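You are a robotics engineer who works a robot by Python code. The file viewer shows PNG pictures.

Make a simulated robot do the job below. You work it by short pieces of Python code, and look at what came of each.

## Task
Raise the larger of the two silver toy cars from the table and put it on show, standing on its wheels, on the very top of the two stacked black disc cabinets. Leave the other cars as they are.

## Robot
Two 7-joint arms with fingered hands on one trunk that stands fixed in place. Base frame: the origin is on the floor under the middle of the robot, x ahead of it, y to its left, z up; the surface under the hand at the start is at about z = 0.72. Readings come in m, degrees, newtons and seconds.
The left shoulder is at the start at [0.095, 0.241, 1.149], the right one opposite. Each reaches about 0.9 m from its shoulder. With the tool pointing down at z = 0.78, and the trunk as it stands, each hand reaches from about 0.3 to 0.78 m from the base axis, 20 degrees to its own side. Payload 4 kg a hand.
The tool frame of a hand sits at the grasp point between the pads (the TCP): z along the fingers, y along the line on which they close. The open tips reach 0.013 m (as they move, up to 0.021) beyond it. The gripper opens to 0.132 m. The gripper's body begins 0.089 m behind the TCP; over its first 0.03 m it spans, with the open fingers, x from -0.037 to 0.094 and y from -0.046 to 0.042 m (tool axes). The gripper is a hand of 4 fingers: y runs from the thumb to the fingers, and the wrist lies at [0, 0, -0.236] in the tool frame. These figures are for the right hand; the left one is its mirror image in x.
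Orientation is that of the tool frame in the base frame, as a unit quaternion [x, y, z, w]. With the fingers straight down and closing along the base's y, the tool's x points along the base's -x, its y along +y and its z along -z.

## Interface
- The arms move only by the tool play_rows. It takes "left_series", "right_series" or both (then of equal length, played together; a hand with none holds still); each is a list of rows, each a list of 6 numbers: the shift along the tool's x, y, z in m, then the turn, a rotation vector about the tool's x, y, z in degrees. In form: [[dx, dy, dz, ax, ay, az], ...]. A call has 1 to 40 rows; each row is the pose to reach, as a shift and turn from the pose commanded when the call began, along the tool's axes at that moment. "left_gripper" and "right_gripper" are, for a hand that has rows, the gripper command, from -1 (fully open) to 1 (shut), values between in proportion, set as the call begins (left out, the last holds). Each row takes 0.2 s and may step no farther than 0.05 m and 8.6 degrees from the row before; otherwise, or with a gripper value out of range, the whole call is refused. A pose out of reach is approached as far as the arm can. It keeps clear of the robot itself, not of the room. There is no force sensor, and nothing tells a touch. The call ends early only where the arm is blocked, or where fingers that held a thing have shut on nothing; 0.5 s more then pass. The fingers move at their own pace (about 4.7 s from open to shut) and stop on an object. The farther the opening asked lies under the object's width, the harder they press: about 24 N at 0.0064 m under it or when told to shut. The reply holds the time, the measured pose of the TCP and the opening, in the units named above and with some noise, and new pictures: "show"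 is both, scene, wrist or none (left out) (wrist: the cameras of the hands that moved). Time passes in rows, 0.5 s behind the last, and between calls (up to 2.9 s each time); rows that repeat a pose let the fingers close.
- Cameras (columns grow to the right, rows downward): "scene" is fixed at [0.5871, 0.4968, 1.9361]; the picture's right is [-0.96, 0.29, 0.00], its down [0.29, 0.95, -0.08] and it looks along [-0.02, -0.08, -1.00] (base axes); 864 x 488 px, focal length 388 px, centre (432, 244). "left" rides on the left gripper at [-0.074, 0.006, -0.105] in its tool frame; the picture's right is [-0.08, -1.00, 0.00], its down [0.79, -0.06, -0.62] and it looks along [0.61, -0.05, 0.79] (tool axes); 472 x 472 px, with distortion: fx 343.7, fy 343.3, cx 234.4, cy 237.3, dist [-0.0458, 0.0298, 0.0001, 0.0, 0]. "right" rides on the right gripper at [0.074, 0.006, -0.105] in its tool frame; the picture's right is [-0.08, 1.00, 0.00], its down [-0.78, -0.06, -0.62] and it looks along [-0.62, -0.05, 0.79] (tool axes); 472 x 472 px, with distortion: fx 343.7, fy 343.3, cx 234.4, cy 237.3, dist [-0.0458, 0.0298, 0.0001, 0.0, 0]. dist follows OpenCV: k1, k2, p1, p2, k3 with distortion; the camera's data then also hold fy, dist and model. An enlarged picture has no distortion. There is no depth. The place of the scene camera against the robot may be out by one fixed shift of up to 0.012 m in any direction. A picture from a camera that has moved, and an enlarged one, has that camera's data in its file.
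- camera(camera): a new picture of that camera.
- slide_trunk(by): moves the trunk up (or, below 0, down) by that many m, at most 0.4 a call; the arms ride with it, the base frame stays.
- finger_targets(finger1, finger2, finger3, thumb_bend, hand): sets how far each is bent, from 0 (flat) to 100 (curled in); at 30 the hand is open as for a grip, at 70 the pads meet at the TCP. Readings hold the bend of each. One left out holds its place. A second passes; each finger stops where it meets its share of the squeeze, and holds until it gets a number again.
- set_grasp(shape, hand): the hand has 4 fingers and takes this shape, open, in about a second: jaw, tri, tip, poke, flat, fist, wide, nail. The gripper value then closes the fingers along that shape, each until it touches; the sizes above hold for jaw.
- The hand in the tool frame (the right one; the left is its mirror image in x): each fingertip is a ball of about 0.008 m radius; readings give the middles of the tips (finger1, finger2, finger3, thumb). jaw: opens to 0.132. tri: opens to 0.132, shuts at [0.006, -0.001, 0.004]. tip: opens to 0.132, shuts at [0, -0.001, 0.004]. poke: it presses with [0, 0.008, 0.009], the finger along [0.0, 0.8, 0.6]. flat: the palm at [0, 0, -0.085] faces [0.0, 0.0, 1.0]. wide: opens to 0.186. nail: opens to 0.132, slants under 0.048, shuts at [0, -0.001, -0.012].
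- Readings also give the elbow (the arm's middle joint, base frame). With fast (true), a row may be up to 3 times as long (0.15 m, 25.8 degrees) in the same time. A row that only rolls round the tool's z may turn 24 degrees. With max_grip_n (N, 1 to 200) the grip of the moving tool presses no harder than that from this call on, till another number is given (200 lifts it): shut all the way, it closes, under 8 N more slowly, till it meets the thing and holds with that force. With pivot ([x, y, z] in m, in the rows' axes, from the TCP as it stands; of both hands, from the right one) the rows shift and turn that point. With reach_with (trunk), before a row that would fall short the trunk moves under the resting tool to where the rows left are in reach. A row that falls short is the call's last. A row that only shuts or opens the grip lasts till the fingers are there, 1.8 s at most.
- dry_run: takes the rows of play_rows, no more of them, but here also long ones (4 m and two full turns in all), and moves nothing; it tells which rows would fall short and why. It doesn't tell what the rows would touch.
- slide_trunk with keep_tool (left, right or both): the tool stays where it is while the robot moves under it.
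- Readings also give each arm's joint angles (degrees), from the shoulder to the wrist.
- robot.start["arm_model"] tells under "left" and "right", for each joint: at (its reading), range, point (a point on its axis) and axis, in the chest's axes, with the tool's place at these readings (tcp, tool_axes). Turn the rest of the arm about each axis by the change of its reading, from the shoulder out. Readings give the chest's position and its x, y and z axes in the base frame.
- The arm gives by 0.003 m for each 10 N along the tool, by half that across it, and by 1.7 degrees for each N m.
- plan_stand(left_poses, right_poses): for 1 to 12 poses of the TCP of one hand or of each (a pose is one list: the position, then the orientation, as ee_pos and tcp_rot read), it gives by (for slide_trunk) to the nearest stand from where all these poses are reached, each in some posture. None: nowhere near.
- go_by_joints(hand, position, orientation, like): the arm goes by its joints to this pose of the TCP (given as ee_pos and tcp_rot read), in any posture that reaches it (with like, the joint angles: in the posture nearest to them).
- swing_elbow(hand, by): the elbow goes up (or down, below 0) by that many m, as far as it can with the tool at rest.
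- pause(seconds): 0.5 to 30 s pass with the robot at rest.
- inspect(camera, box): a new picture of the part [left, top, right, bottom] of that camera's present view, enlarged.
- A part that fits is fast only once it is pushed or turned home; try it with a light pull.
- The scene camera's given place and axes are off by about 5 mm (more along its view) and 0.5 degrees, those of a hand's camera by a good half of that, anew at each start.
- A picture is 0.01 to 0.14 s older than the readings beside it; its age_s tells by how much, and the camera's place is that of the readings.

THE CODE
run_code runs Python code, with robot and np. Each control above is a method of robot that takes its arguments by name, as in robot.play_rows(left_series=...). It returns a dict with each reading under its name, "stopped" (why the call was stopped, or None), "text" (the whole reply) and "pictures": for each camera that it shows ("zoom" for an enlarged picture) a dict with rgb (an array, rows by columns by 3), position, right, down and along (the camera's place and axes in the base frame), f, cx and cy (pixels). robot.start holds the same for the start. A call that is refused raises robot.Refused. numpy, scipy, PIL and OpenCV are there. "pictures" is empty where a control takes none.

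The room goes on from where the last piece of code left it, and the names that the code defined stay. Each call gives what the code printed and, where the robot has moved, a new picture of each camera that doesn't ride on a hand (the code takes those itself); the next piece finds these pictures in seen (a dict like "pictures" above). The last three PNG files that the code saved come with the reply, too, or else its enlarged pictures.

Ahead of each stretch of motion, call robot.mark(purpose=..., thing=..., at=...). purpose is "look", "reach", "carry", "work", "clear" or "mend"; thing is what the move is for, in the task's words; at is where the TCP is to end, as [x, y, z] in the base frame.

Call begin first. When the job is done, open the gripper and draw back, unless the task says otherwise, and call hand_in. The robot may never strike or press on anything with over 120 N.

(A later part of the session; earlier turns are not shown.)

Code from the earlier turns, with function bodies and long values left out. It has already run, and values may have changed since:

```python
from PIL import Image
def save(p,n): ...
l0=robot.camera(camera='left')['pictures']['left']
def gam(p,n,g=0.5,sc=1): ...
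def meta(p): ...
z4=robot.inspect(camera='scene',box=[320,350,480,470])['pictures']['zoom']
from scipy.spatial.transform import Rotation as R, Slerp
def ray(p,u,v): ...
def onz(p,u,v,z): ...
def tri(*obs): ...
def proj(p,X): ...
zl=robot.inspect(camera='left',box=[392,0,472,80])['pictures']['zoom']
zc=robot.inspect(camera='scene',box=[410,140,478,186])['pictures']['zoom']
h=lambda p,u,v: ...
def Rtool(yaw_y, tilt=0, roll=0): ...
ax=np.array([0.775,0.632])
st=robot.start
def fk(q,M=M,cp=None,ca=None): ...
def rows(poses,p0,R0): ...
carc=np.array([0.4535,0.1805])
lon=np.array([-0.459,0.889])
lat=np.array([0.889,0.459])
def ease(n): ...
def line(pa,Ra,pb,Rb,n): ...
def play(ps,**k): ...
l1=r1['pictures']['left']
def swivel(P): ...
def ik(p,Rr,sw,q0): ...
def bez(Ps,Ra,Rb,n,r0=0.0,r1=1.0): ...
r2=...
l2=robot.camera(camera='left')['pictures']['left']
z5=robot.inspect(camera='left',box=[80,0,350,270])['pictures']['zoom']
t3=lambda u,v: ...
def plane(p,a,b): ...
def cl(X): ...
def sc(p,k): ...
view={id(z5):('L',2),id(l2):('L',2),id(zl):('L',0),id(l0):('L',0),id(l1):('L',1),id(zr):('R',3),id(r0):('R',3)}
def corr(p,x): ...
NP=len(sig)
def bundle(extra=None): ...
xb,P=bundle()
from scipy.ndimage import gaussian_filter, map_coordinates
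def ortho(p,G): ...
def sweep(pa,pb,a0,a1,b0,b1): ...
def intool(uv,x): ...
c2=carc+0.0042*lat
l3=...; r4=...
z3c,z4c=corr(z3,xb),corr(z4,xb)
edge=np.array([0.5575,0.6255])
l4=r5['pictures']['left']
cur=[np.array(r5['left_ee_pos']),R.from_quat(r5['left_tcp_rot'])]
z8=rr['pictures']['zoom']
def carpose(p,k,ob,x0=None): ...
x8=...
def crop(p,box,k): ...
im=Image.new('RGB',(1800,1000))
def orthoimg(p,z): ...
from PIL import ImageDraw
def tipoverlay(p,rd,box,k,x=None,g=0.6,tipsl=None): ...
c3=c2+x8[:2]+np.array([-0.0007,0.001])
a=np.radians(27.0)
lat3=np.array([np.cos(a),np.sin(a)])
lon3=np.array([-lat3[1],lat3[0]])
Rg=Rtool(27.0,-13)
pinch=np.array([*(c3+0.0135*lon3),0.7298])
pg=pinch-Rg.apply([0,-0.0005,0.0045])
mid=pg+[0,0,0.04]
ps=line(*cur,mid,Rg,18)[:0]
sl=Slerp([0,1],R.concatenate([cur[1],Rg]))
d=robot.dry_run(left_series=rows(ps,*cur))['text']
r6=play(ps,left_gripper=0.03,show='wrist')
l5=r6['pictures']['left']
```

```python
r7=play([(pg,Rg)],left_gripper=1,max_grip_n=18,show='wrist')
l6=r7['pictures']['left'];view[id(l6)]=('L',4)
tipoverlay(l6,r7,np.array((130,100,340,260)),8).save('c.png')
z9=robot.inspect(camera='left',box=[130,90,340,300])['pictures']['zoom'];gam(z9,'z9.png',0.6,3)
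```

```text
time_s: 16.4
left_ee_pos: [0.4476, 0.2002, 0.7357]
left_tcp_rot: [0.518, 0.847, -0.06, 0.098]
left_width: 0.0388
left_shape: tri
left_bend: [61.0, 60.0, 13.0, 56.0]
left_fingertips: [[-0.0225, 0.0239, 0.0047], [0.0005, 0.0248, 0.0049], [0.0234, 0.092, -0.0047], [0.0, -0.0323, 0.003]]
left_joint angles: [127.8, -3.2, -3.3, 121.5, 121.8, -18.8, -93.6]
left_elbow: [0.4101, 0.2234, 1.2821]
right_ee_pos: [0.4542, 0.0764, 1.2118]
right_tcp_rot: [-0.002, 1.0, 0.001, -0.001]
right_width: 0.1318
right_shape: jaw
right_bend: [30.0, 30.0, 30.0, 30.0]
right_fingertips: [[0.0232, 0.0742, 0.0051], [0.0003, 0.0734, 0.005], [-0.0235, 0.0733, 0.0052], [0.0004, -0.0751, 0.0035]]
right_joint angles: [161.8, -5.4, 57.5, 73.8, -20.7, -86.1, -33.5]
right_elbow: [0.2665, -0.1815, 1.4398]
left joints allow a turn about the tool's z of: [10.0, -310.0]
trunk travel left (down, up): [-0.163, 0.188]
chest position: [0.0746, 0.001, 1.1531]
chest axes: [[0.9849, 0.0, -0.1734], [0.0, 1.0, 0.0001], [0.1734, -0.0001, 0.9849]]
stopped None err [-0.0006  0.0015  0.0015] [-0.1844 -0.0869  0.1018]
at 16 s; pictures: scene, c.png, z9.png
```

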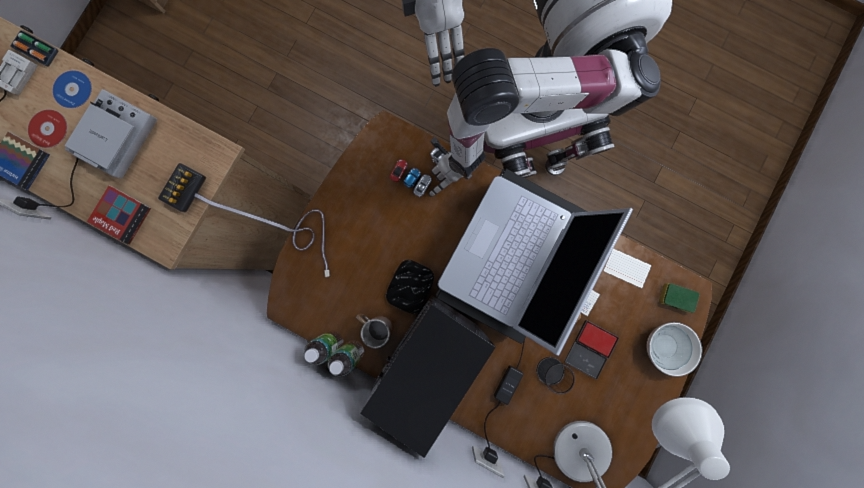

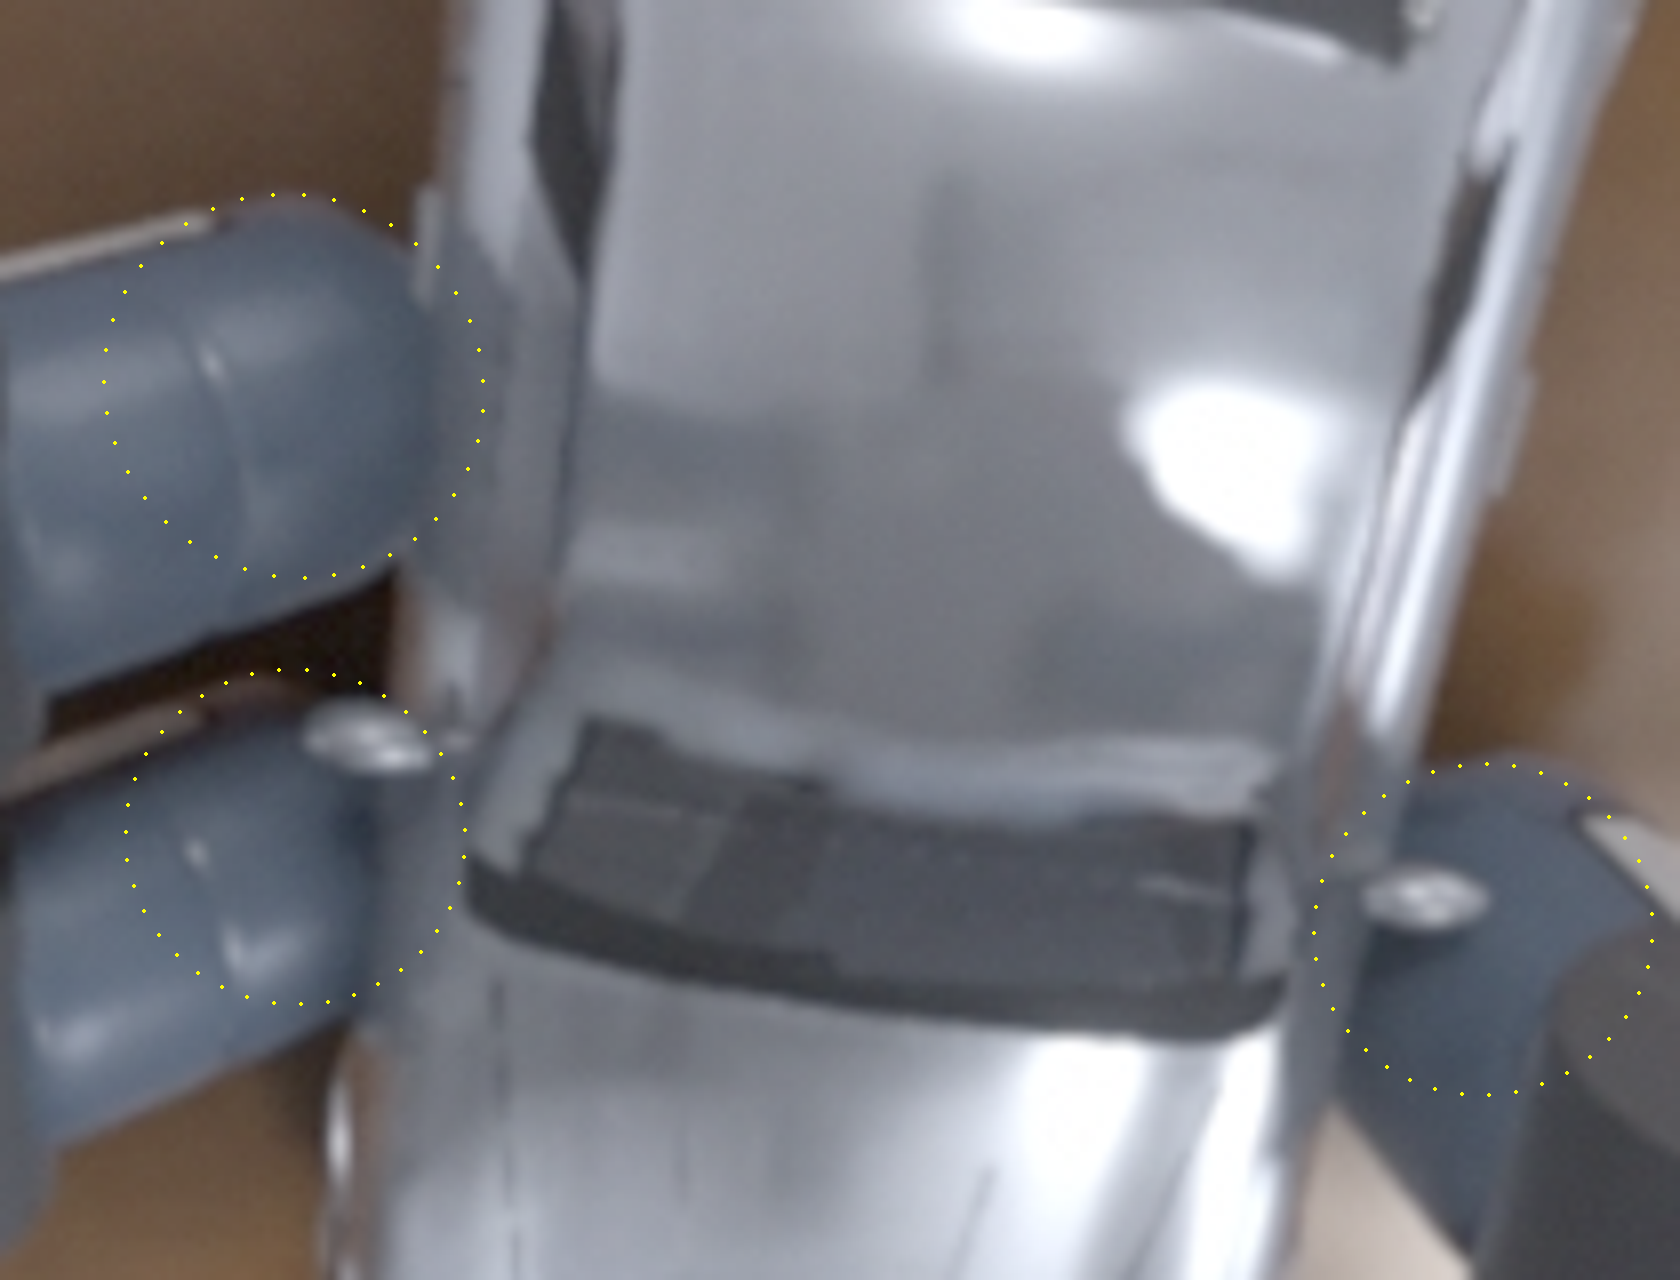

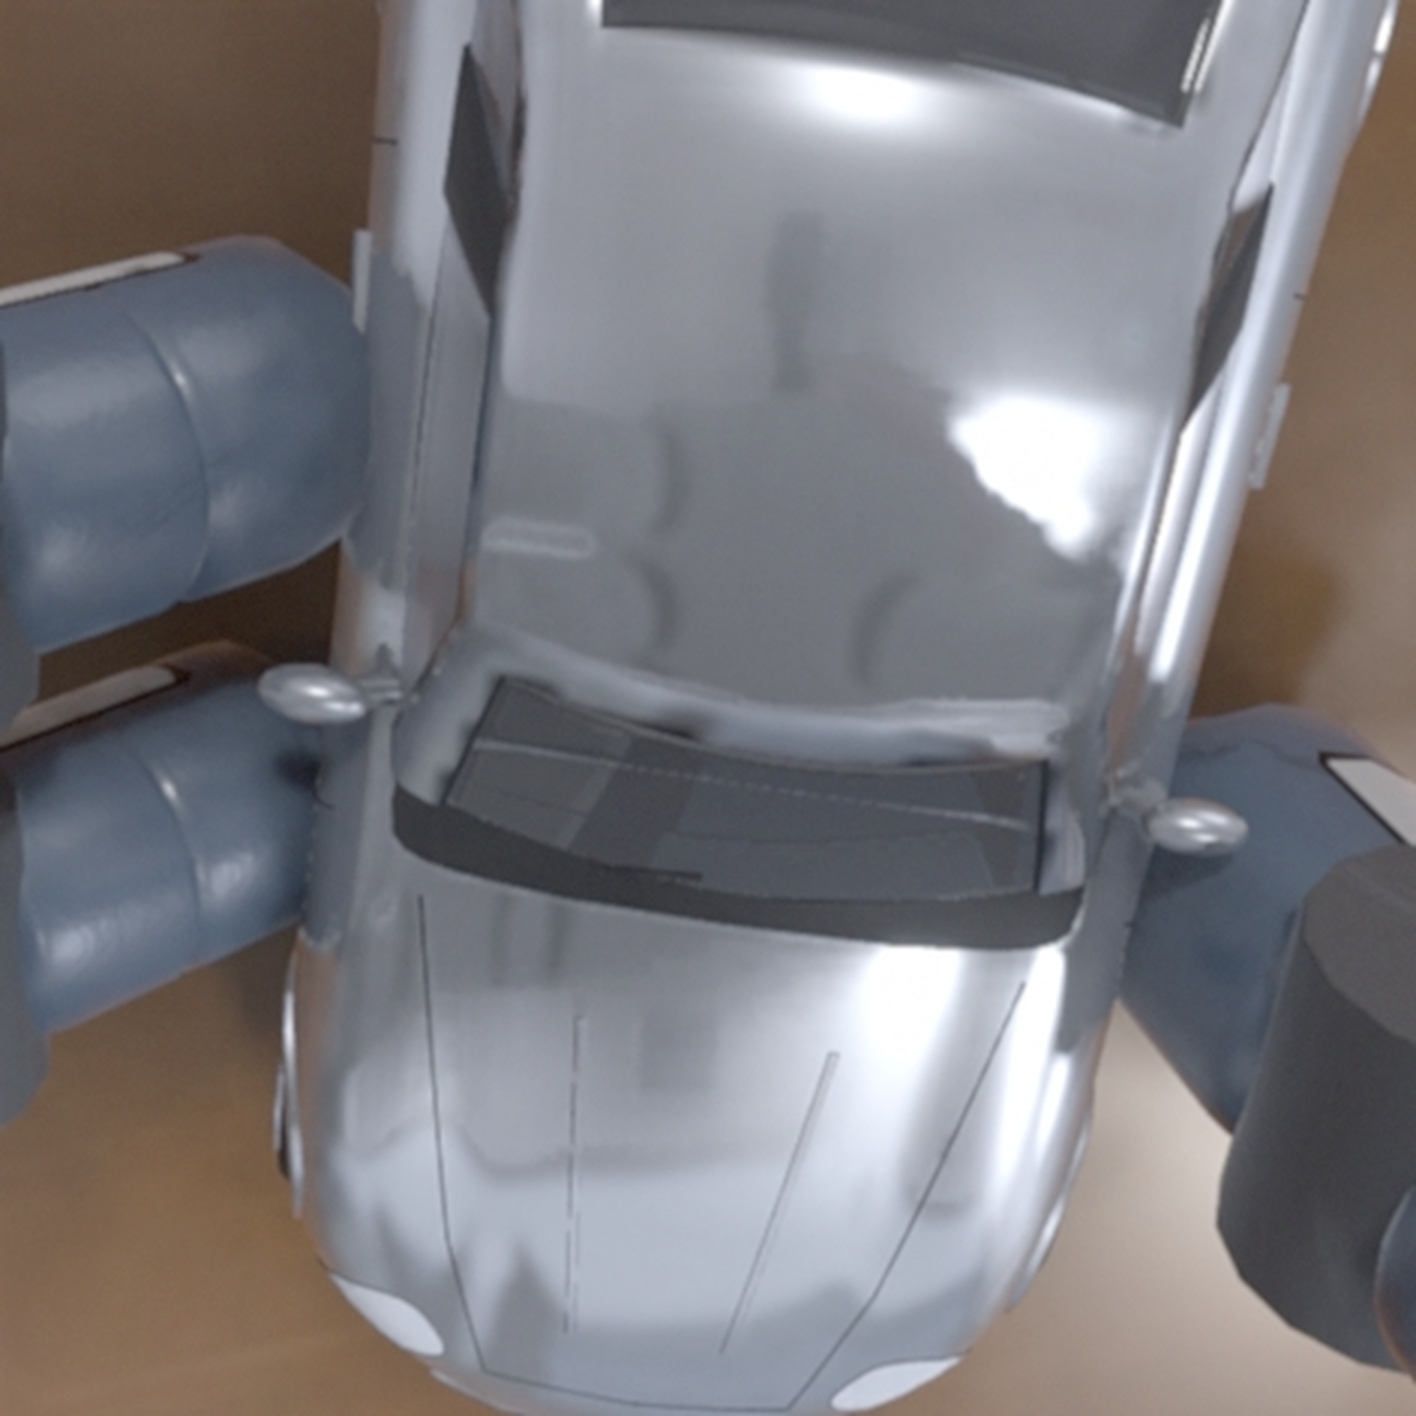

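```python
goal=np.array([*(edge+ax*0.08),1.08])
robot.mark(purpose='carry',thing='the larger silver toy car',at=[float(v) for v in goal])
r8=play([(pg+[0,dz*0.1,dz],Rg) for dz in [0.003,0.008,0.016,0.025,0.033,0.038]],show='wrist')
l7=r8['pictures']['left'];view[id(l7)]=('L',4)
Image.fromarray(np.hstack([l6['rgb'],l7['rgb']])).resize((1888,944),Image.LANCZOS).save('w.png')
z10=robot.inspect(camera='left',box=[130,90,340,300])['pictures']['zoom'];gam(z10,'z10.png',0.6,3)
```

```text
time_s: 18.0
left_ee_pos: [0.4492, 0.2035, 0.7725]
left_tcp_rot: [0.519, 0.847, -0.058, 0.098]
left_width: 0.0388
left_shape: tri
left_bend: [60.0, 60.0, 27.0, 56.0]
left_fingertips: [[-0.0225, 0.0239, 0.0047], [0.0005, 0.0248, 0.0049], [0.0229, 0.0783, 0.0042], [0.0, -0.0323, 0.003]]
left_joint angles: [134.9, 1.8, -0.7, 124.9, 117.0, -12.7, -91.8]
left_elbow: [0.3946, 0.2528, 1.3217]
right_ee_pos: [0.4542, 0.0766, 1.2118]
right_tcp_rot: [-0.002, 1.0, 0.001, -0.001]
right_width: 0.1318
right_shape: jaw
right_bend: [30.0, 30.0, 30.0, 30.0]
right_fingertips: [[0.0232, 0.0742, 0.0051], [0.0003, 0.0734, 0.005], [-0.0235, 0.0733, 0.0052], [0.0004, -0.0751, 0.0035]]
right_joint angles: [161.9, -5.4, 57.5, 73.8, -20.7, -86.2, -33.5]
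right_elbow: [0.2665, -0.1815, 1.4398]
left joints allow a turn about the tool's z of: [40.0, -310.0]
trunk travel left (down, up): [-0.163, 0.188]
chest position: [0.0755, -0.0008, 1.1536]
chest axes: [[0.9847, -0.0001, -0.1744], [0.0, 1.0, -0.0001], [0.1744, 0.0001, 0.9847]]
stopped None err [0.001  0.001  0.0003] [ 0.0209 -0.2127  0.0268]
at 18 s; pictures: scene, w.png, z10.png
```

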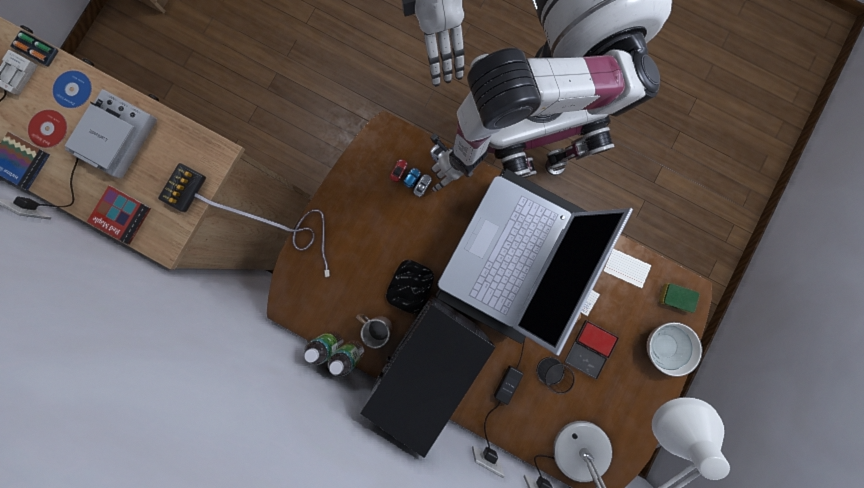

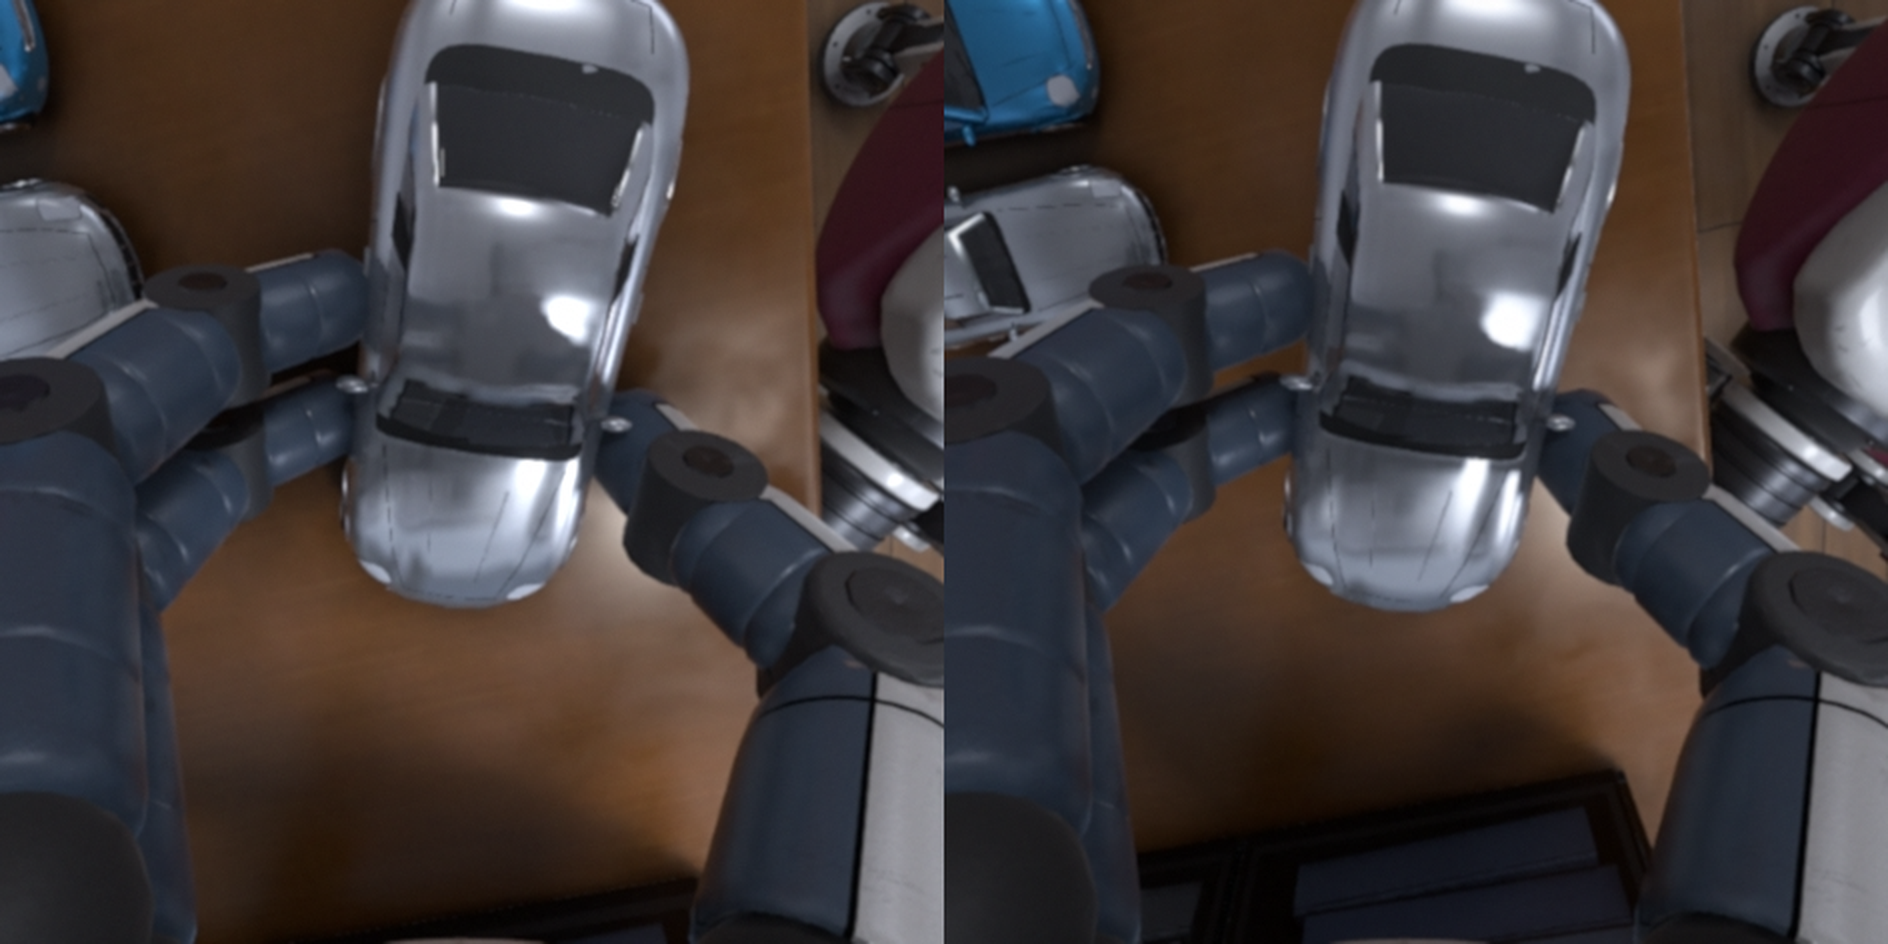

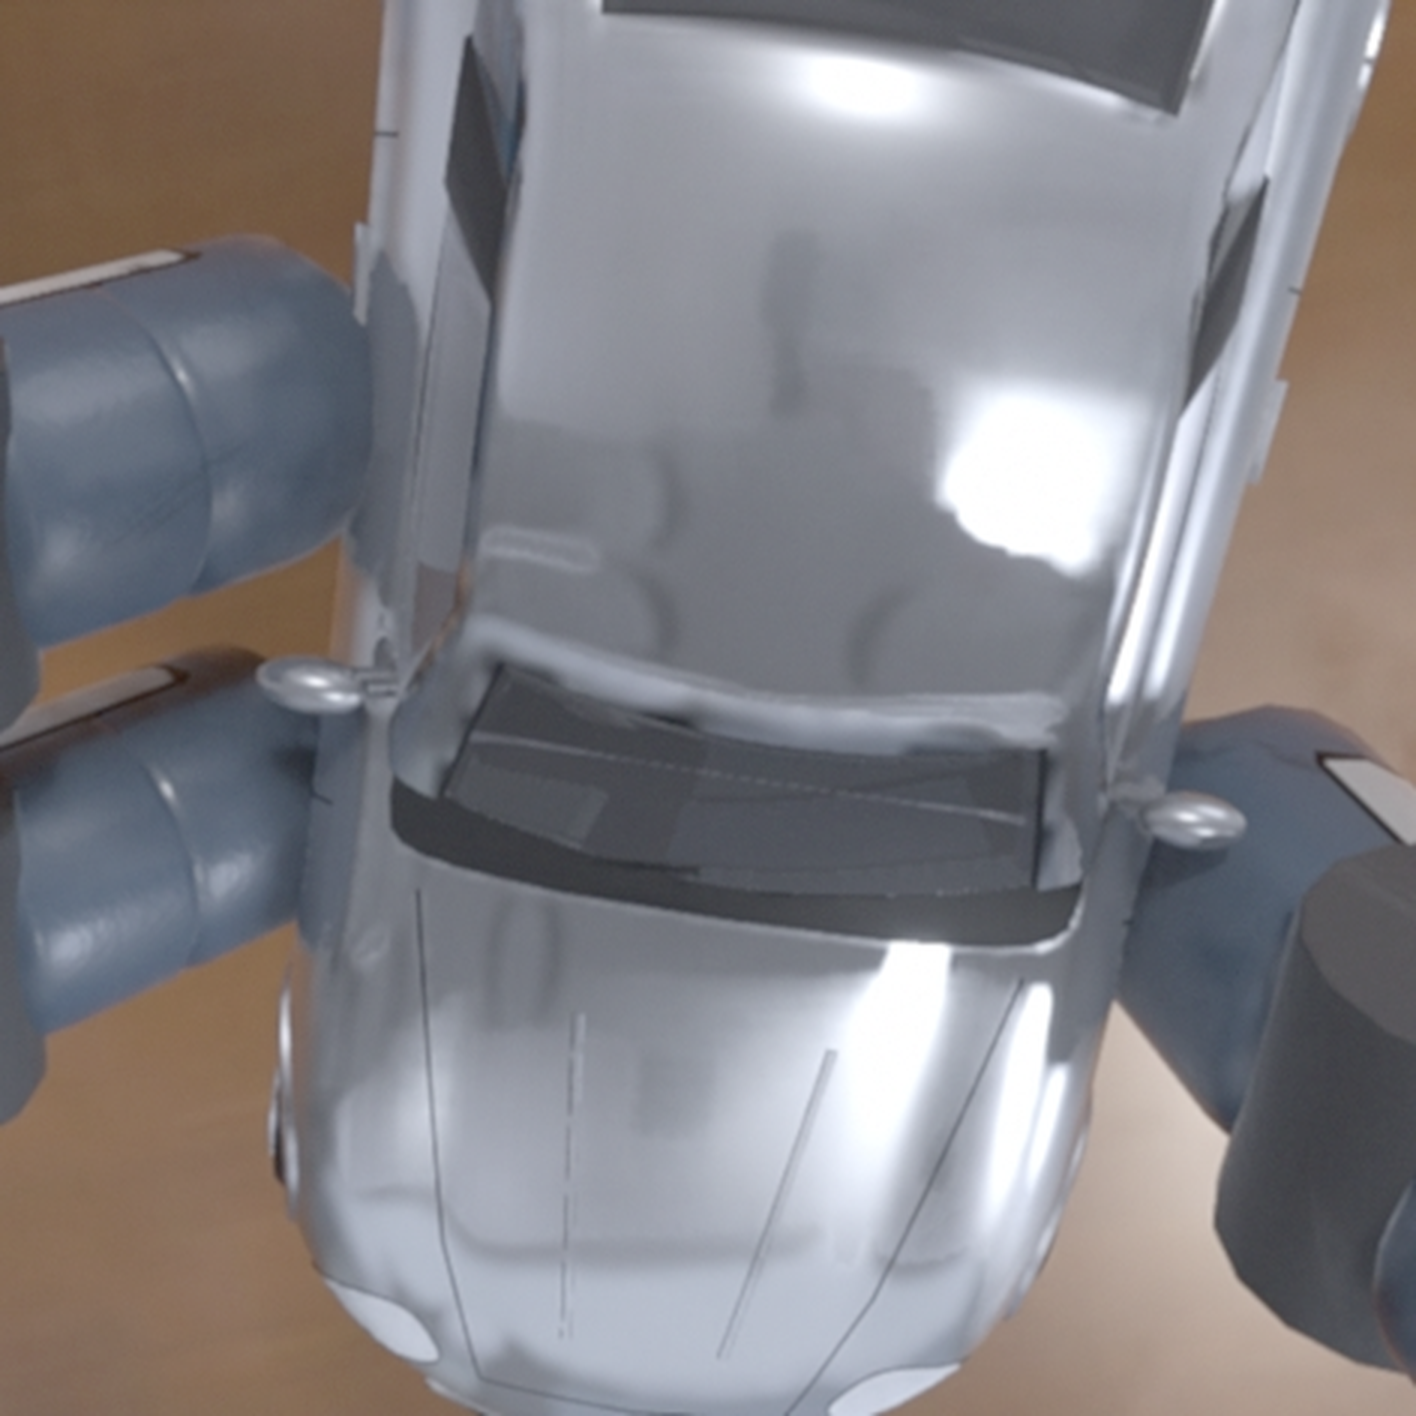

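```python
Rp=Rtool(133,-13)
over=np.array([*(edge+ax*0.055+np.array([-ax[1],ax[0]])*0.004),1.125])
cp=bez([cur[0],cur[0]+[0.01,0.03,0.12],[0.57,0.29,1.0],[0.63,0.40,1.21],[0.59,0.55,1.15],over],Rg,Rp,26,0.03,1)
d=robot.dry_run(left_series=rows(cp,*cur))['text'];print(d)
print(max(np.linalg.norm(np.diff([p for p,_ in cp],axis=0),axis=1)))
assert d.startswith('every')
robot.mark(purpose='carry',thing='the larger silver toy car',at=[float(v) for v in goal])
r9=play(cp,show='wrist')
l8=r9['pictures']['left'];view[id(l8)]=('L',6);gam(l8,'l8.png',0.6,3)
```

```text
every row is in reach
left fingertips at the last pose, as now bent (base frame): [[0.598, 0.698, 1.124], [0.58, 0.684, 1.12], [0.528, 0.707, 1.116], [0.619, 0.642, 1.122]]
0.04148096635306691
time_s: 23.5
left_ee_pos: [0.5982, 0.6648, 1.1254]
left_tcp_rot: [-0.364, 0.924, 0.041, 0.106]
left_width: 0.0388
left_shape: tri
left_bend: [60.0, 59.0, 27.0, 56.0]
left_fingertips: [[-0.0231, 0.0237, 0.0067], [0.001, 0.0266, 0.0051], [0.0229, 0.0783, 0.0042], [0.0, -0.0323, 0.003]]
left_joint angles: [149.4, 43.4, 8.4, 42.2, 138.5, 79.1, -72.6]
left_elbow: [0.2796, 0.4743, 1.3226]
right_ee_pos: [0.4543, 0.0766, 1.2118]
right_tcp_rot: [-0.002, 1.0, 0.001, -0.001]
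right_width: 0.1318
right_shape: jaw
right_bend: [30.0, 30.0, 30.0, 30.0]
right_fingertips: [[0.0232, 0.0742, 0.0051], [0.0003, 0.0734, 0.005], [-0.0235, 0.0733, 0.0052], [0.0004, -0.0751, 0.0035]]
right_joint angles: [161.7, -5.4, 57.4, 73.9, -20.7, -86.0, -33.5]
right_elbow: [0.269, -0.1818, 1.4409]
left joints allow a turn about the tool's z of: [100.0, -250.0]
trunk travel left (down, up): [-0.163, 0.188]
chest position: [0.0751, 0.0006, 1.1519]
chest axes: [[0.9851, 0.0, -0.1721], [0.0, 1.0, -0.0001], [0.1721, 0.0001, 0.9851]]
stopped None err [0.0006 0.0014 0.0004] [-0.0199 -0.0964 -0.0063]
at 23 s; pictures: scene, l8.png
```

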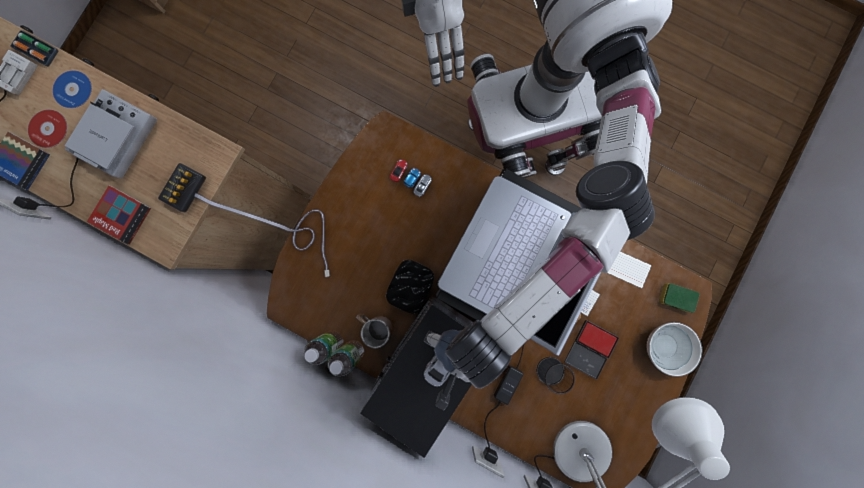

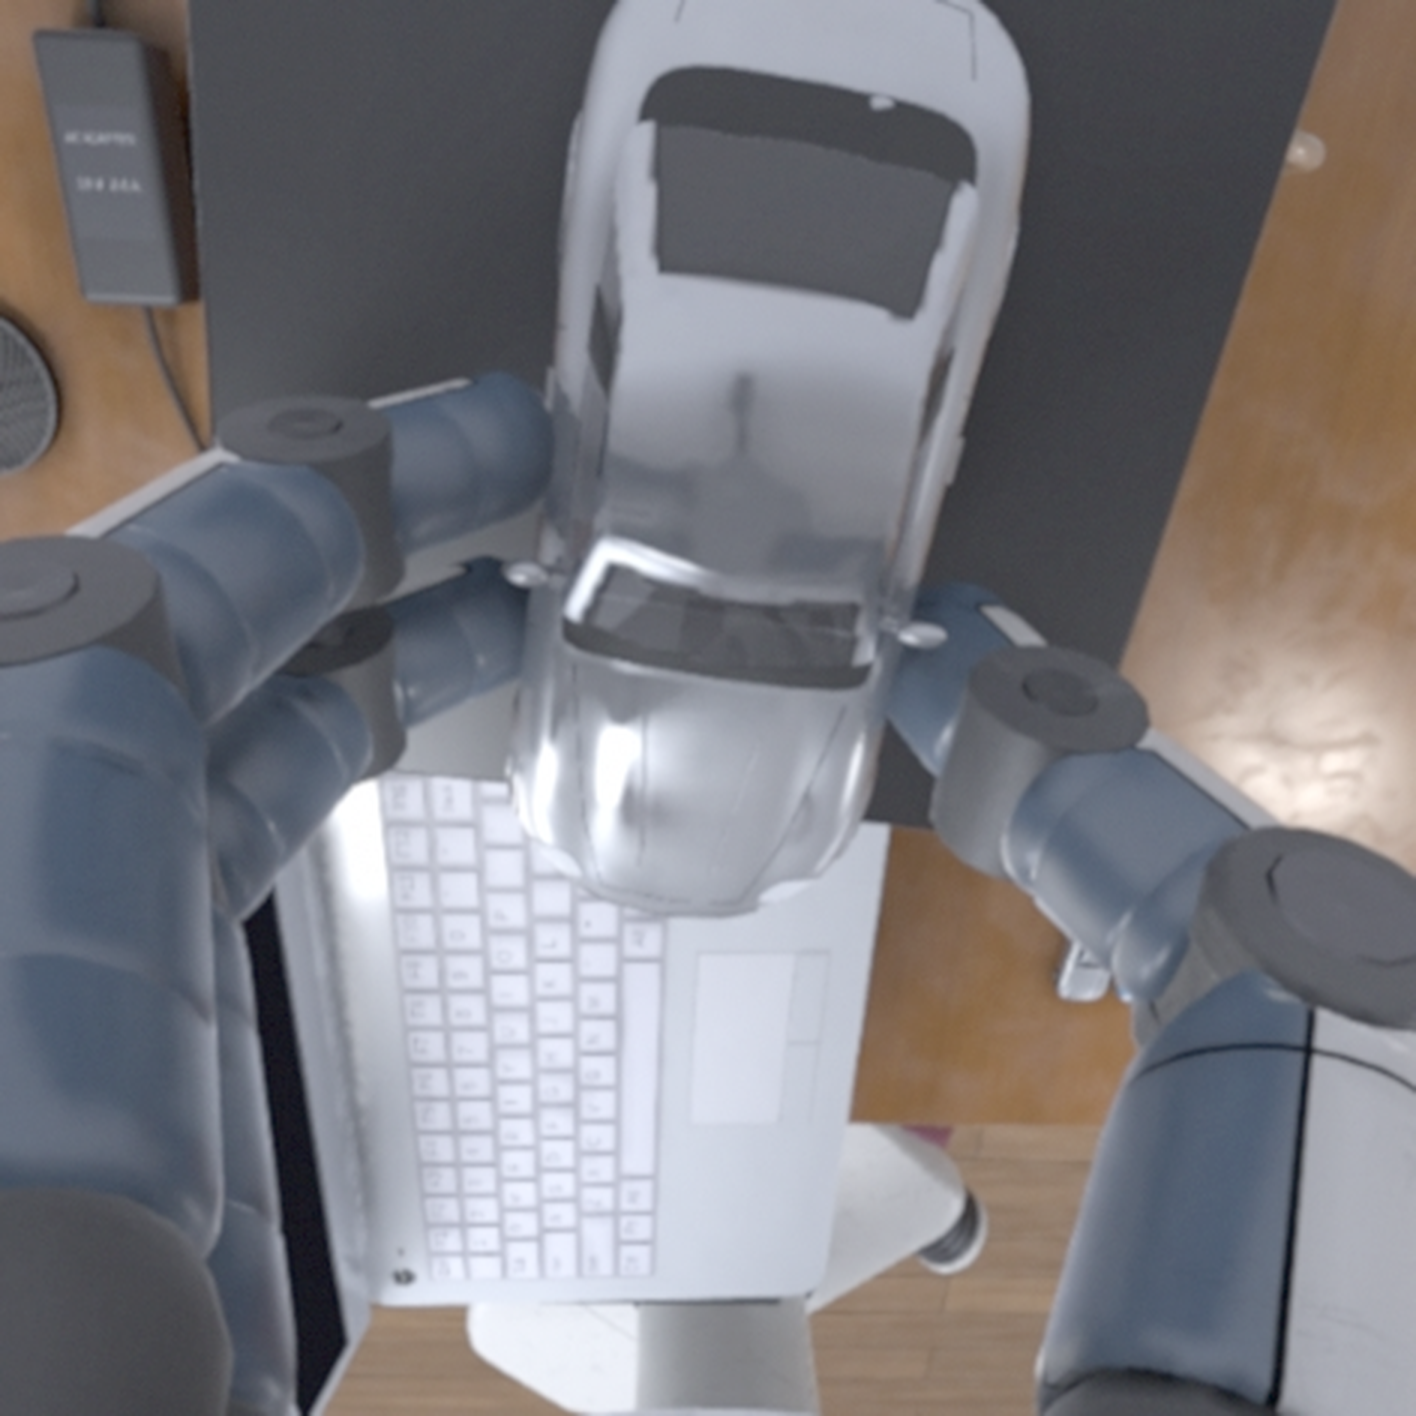

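```python
def edgepts(p,a,b,n=15,w=5):
    g=p['rgb'].astype(float);a=np.array(a,float);b=np.array(b,float);t=(b-a)/np.linalg.norm(b-a);nn=np.array([-t[1],t[0]]);out=[]
    for e in np.linspace(0,1,n):
        c=a+(b-a)*e;ss=np.arange(-w,w,.1)
        prof=np.mean([[map_coordinates(g[...,k],[(c+t*j)[1]+ss*nn[1],(c+t*j)[0]+ss*nn[0]],order=1) for k in range(3)] for j in range(-2,3)],0)
        gr=np.linalg.norm(gaussian_filter(np.gradient(prof,axis=1),(0,6)),axis=0);out.append(c+nn*ss[np.argmax(gr)])
    return np.array(out)
l8c=corr(l8,xb)
E={'hL':(l8c,edgepts(l8,(192/3,30/3),(211/3,420/3),w=3)),'hR':(l8c,edgepts(l8,(1330/3,20/3),(1128/3,645/3),w=3)),
   'sL':(z4c,edgepts(z4,(1620/2,15/2),(1075/2,860/2))),'sR':(z4c,edgepts(z4,(870/2,15/2),(550/2,505/2),w=2.5))}
for z in [1.06,1.065,1.07,1.075,1.08]:
    L={k:np.array([onz(p,u,v,z)[:2] for u,v in e]) for k,(p,e) in E.items()};o={}
    for k,X in L.items():
        a_=(X-edge)@ax;b_=(X-edge)@[-ax[1],ax[0]];c=np.polyfit(a_,b_,1);o[k]=(np.polyval(c,0.1),np.degrees(c[0]),np.std(b_-np.polyval(c,a_)))
    print(z,'hand w',round(o['hL'][0]-o['hR'][0],4),'scene w',round(o['sL'][0]-o['sR'][0],4),{k:np.round(v,4).tolist() for k,v in o.items()},[round((onz(l8c,u/3,v/3,z)[:2]-edge)@ax,4) for u,v in [(420,773),(900,825)]])
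print('pad',tri(sc(l8c,3)(692,1123),sc(corr(l0,xb),2)(585,134)),'btn',tri(sc(l8c,3)(404,1277),sc(corr(l0,xb),2)(509,383)))
z11=robot.inspect(camera='left',box=[130,90,340,300])['pictures']['zoom'];gam(z11,'z11.png',1.0,3)
z12=robot.inspect(camera='scene',box=[390,320,490,410])['pictures']['zoom'];gam(z12,'z12.png',0.7,2);view[id(z12)]=('S',None)
```

```text
1.06 hand w 0.1734 scene w 0.1676 {'hL': [0.0907, 0.9999, 0.0003], 'hR': [-0.0827, 0.3968, 0.0], 'sL': [0.0858, 0.2434, 0.0], 'sR': [-0.0819, 0.1257, 0.0001]} [np.float64(-0.004), np.float64(-0.003)]
1.065 hand w 0.1687 scene w 0.1667 {'hL': [0.0886, 0.9999, 0.0003], 'hR': [-0.0801, 0.3968, 0.0], 'sL': [0.0846, 0.2434, 0.0], 'sR': [-0.0821, 0.1257, 0.0001]} [np.float64(-0.0011), np.float64(-0.0002)]
1.07 hand w 0.164 scene w 0.1657 {'hL': [0.0864, 0.9999, 0.0003], 'hR': [-0.0775, 0.3968, 0.0], 'sL': [0.0834, 0.2434, 0.0], 'sR': [-0.0823, 0.1257, 0.0001]} [np.float64(0.0017), np.float64(0.0026)]
1.075 hand w 0.1593 scene w 0.1647 {'hL': [0.0843, 0.9999, 0.0003], 'hR': [-0.075, 0.3968, 0.0], 'sL': [0.0822, 0.2434, 0.0], 'sR': [-0.0825, 0.1257, 0.0001]} [np.float64(0.0046), np.float64(0.0055)]
1.08 hand w 0.1546 scene w 0.1638 {'hL': [0.0822, 0.9999, 0.0003], 'hR': [-0.0724, 0.3968, 0.0], 'sL': [0.081, 0.2434, 0.0], 'sR': [-0.0827, 0.1257, 0.0001]} [np.float64(0.0074), np.float64(0.0083)]
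pad (array([0.3846, 0.4304, 0.9022]), [0.0007, 0.0007]) btn (array([0.2168, 0.456 , 0.9076]), [0.0003, 0.0003])
at 23 s; pictures: z11.png, z12.png
```

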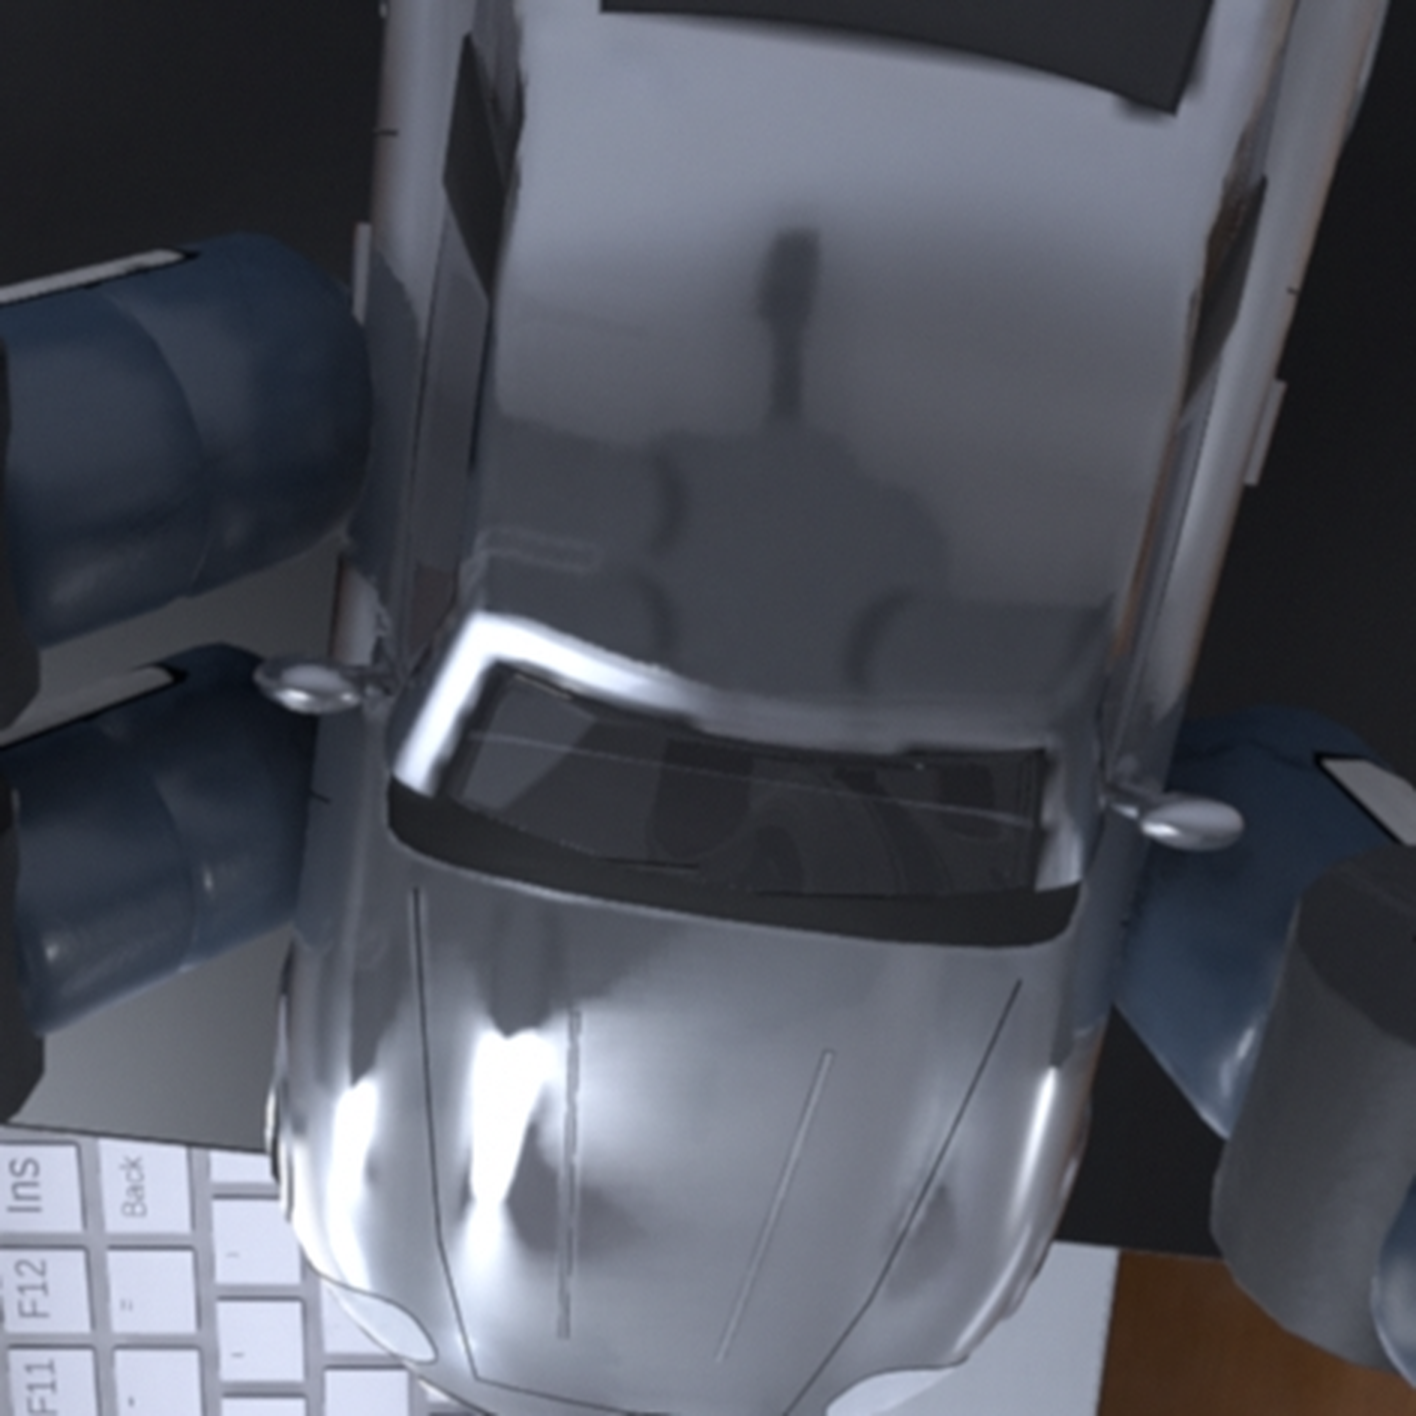

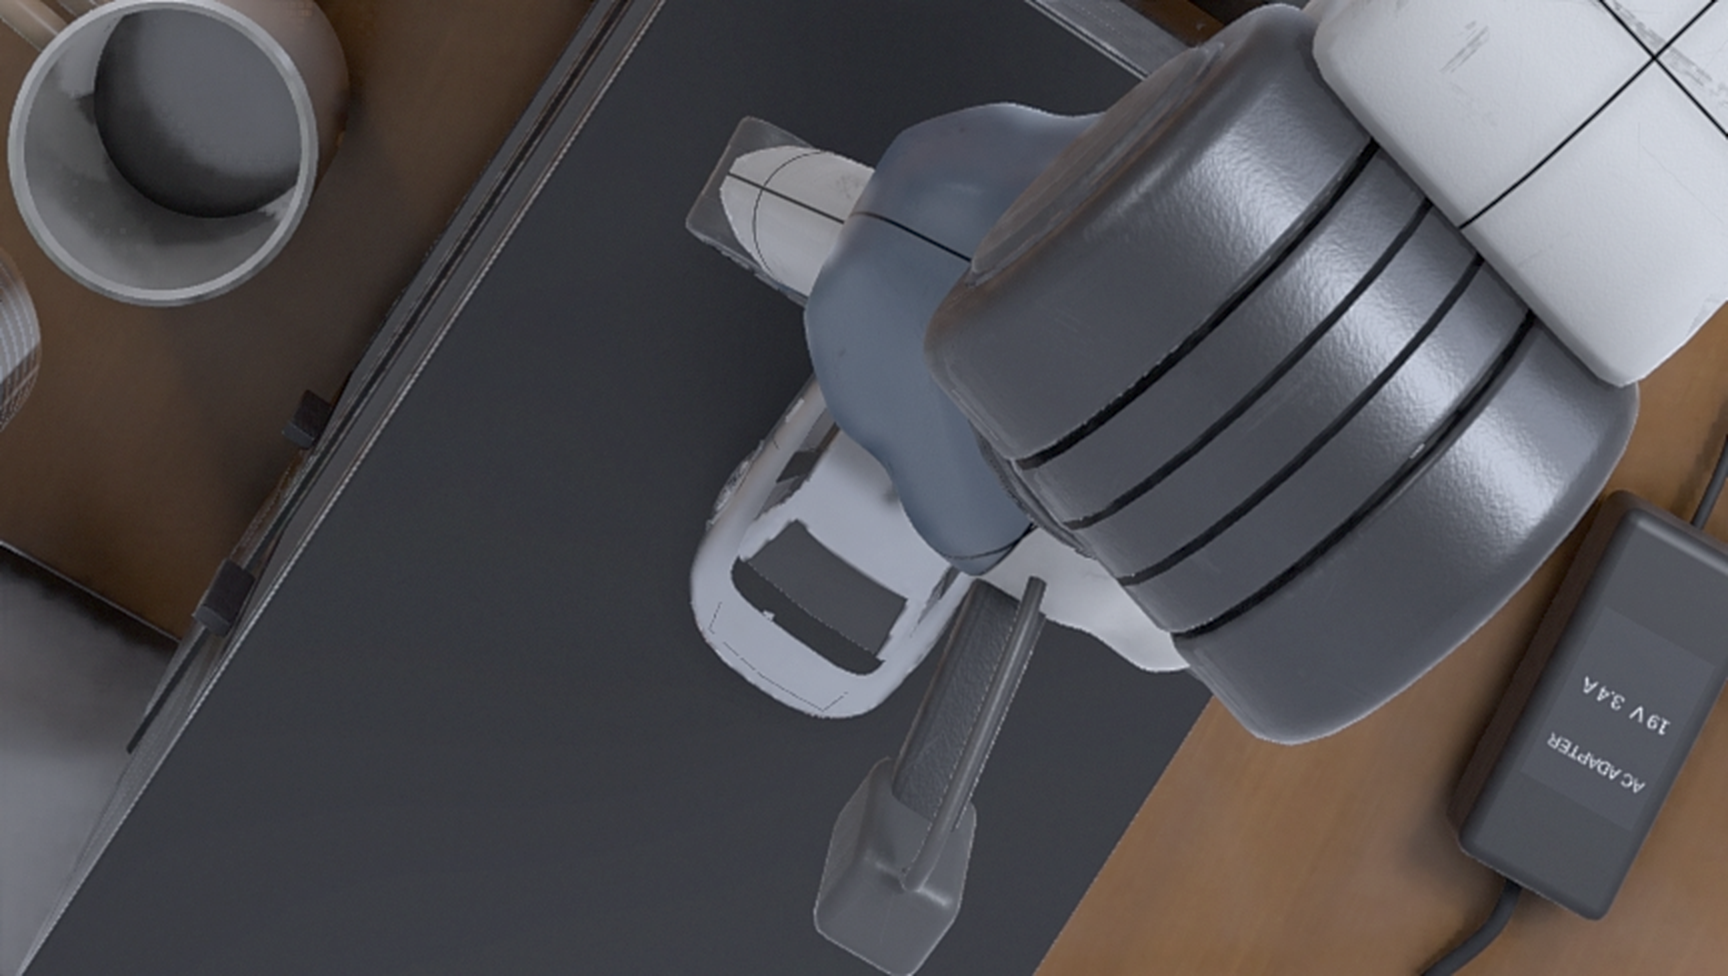

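```python
view[id(z9)]=('L',4);view[id(z11)]=('L',6)
z9c=corr(z9,xb)
oa={'mL':(1197,826),'mR':(313,693),'rwR':(603,26),'rwL':(1183,127),'hoodL':(1023,984),'lineL':(836,1053),'lineR':(579,1015),'hoodFR':(485,1368),'hL':(1270,436),'hR':(361,280)}
ob={'mL':(1192,821),'mR':(309,684),'rwR':(601,12),'rwL':(1174,114),'hoodL':(1020,981),'lineL':(830,1051),'lineR':(575,1011),'hoodFR':(477,1377),'hL':(1266,432),'hR':(361,273)}
xa=carpose(z9c,3,oa);xb2=carpose(z9c,3,ob)
latc=np.array([-ax[1],ax[0]])
Rp2=Rtool(133,-14.5)
goal=np.array([*(edge+ax*0.085+latc*0.020),1.0797])
ps=bez([cur[0],(cur[0]+goal)/2+[0.006,0.008,0.014],goal+[0,0,0.025],goal],cur[1],Rp2,10,0,0.6)
print(robot.dry_run(left_series=rows(ps,*cur))['text'])
for p,rr in ps: print(p,np.linalg.norm(p+rr.apply([0,0,-.236])-[0.094,0.242,1.149]))
```

```text
shift lon,lat,z [ 0.0038 -0.0045  0.0001] rot [ 0.6469  0.1005 -6.7508] rms 0.8980055179606659
shift lon,lat,z [ 0.0042 -0.0044 -0.0004] rot [ 1.0347  1.948  -6.9384] rms 0.8121734675475991
every row is in reach
left fingertips at the last pose, as now bent (base frame): [[0.611, 0.73, 1.079], [0.593, 0.716, 1.075], [0.541, 0.738, 1.07], [0.632, 0.673, 1.077]]
[0.5983 0.6646 1.1245] 0.6386499379381394
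[0.6002 0.6683 1.123 ] 0.6410862984875086
[0.603  0.674  1.1203] 0.6446022676424041
[0.6061 0.6808 1.1159] 0.6482663136809531
[0.6087 0.6873 1.1093] 0.650613223963105
[0.6101 0.6918 1.1009] 0.6510065336070496
[0.6106 0.6938 1.0925] 0.6504143034589819
[0.6107 0.6946 1.0857] 0.6491759746987738
[0.6107 0.6947 1.0812] 0.6481745751279743
[0.6107 0.6947 1.0797] 0.6478047255578476
at 23 s; pictures: scene
```

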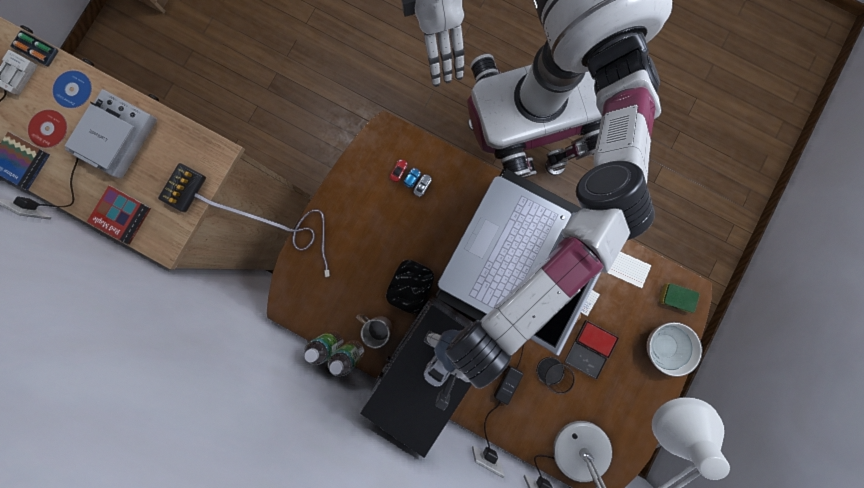

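```python
robot.mark(purpose='carry',thing='the larger silver toy car',at=[float(v) for v in goal])
r10=play(ps,show='wrist')
l9=r10['pictures']['left'];view[id(l9)]=('L',7);gam(l9,'l9.png',0.6,3)
z13=robot.inspect(camera='left',box=[130,90,340,300])['pictures']['zoom'];gam(z13,'z13.png',0.8,3)
z14=robot.inspect(camera='scene',box=[390,330,490,420])['pictures']['zoom'];gam(z14,'z14.png',0.6,2)
```

```text
time_s: 25.7
left_ee_pos: [0.6101, 0.695, 1.0805]
left_tcp_rot: [-0.365, 0.922, 0.046, 0.119]
left_width: 0.0386
left_shape: tri
left_bend: [60.0, 60.0, 27.0, 56.0]
left_fingertips: [[-0.0231, 0.0237, 0.0067], [0.0003, 0.0252, 0.0047], [0.0229, 0.0783, 0.0042], [0.0, -0.0323, 0.003]]
left_joint angles: [140.0, 45.3, 11.9, 34.8, 139.5, 75.7, -76.5]
left_elbow: [0.3002, 0.4806, 1.2848]
right_ee_pos: [0.4544, 0.0766, 1.2116]
right_tcp_rot: [-0.002, 1.0, 0.001, -0.001]
right_width: 0.1318
right_shape: jaw
right_bend: [30.0, 30.0, 30.0, 30.0]
right_fingertips: [[0.0232, 0.0742, 0.0051], [0.0003, 0.0734, 0.005], [-0.0235, 0.0733, 0.0052], [0.0004, -0.0751, 0.0035]]
right_joint angles: [161.7, -5.4, 57.4, 73.9, -20.7, -86.0, -33.5]
right_elbow: [0.269, -0.1818, 1.4409]
left joints allow a turn about the tool's z of: [100.0, -250.0]
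trunk travel left (down, up): [-0.163, 0.188]
chest position: [0.0752, 0.0006, 1.1519]
chest axes: [[0.9851, 0.0, -0.1722], [0.0, 1.0, -0.0001], [0.1722, 0.0001, 0.9851]]
stopped None err [-0.0006  0.0003  0.0008] [ 0.0252 -0.1986  0.1802]
at 26 s; pictures: scene, l9.png, z13.png, z14.png
```

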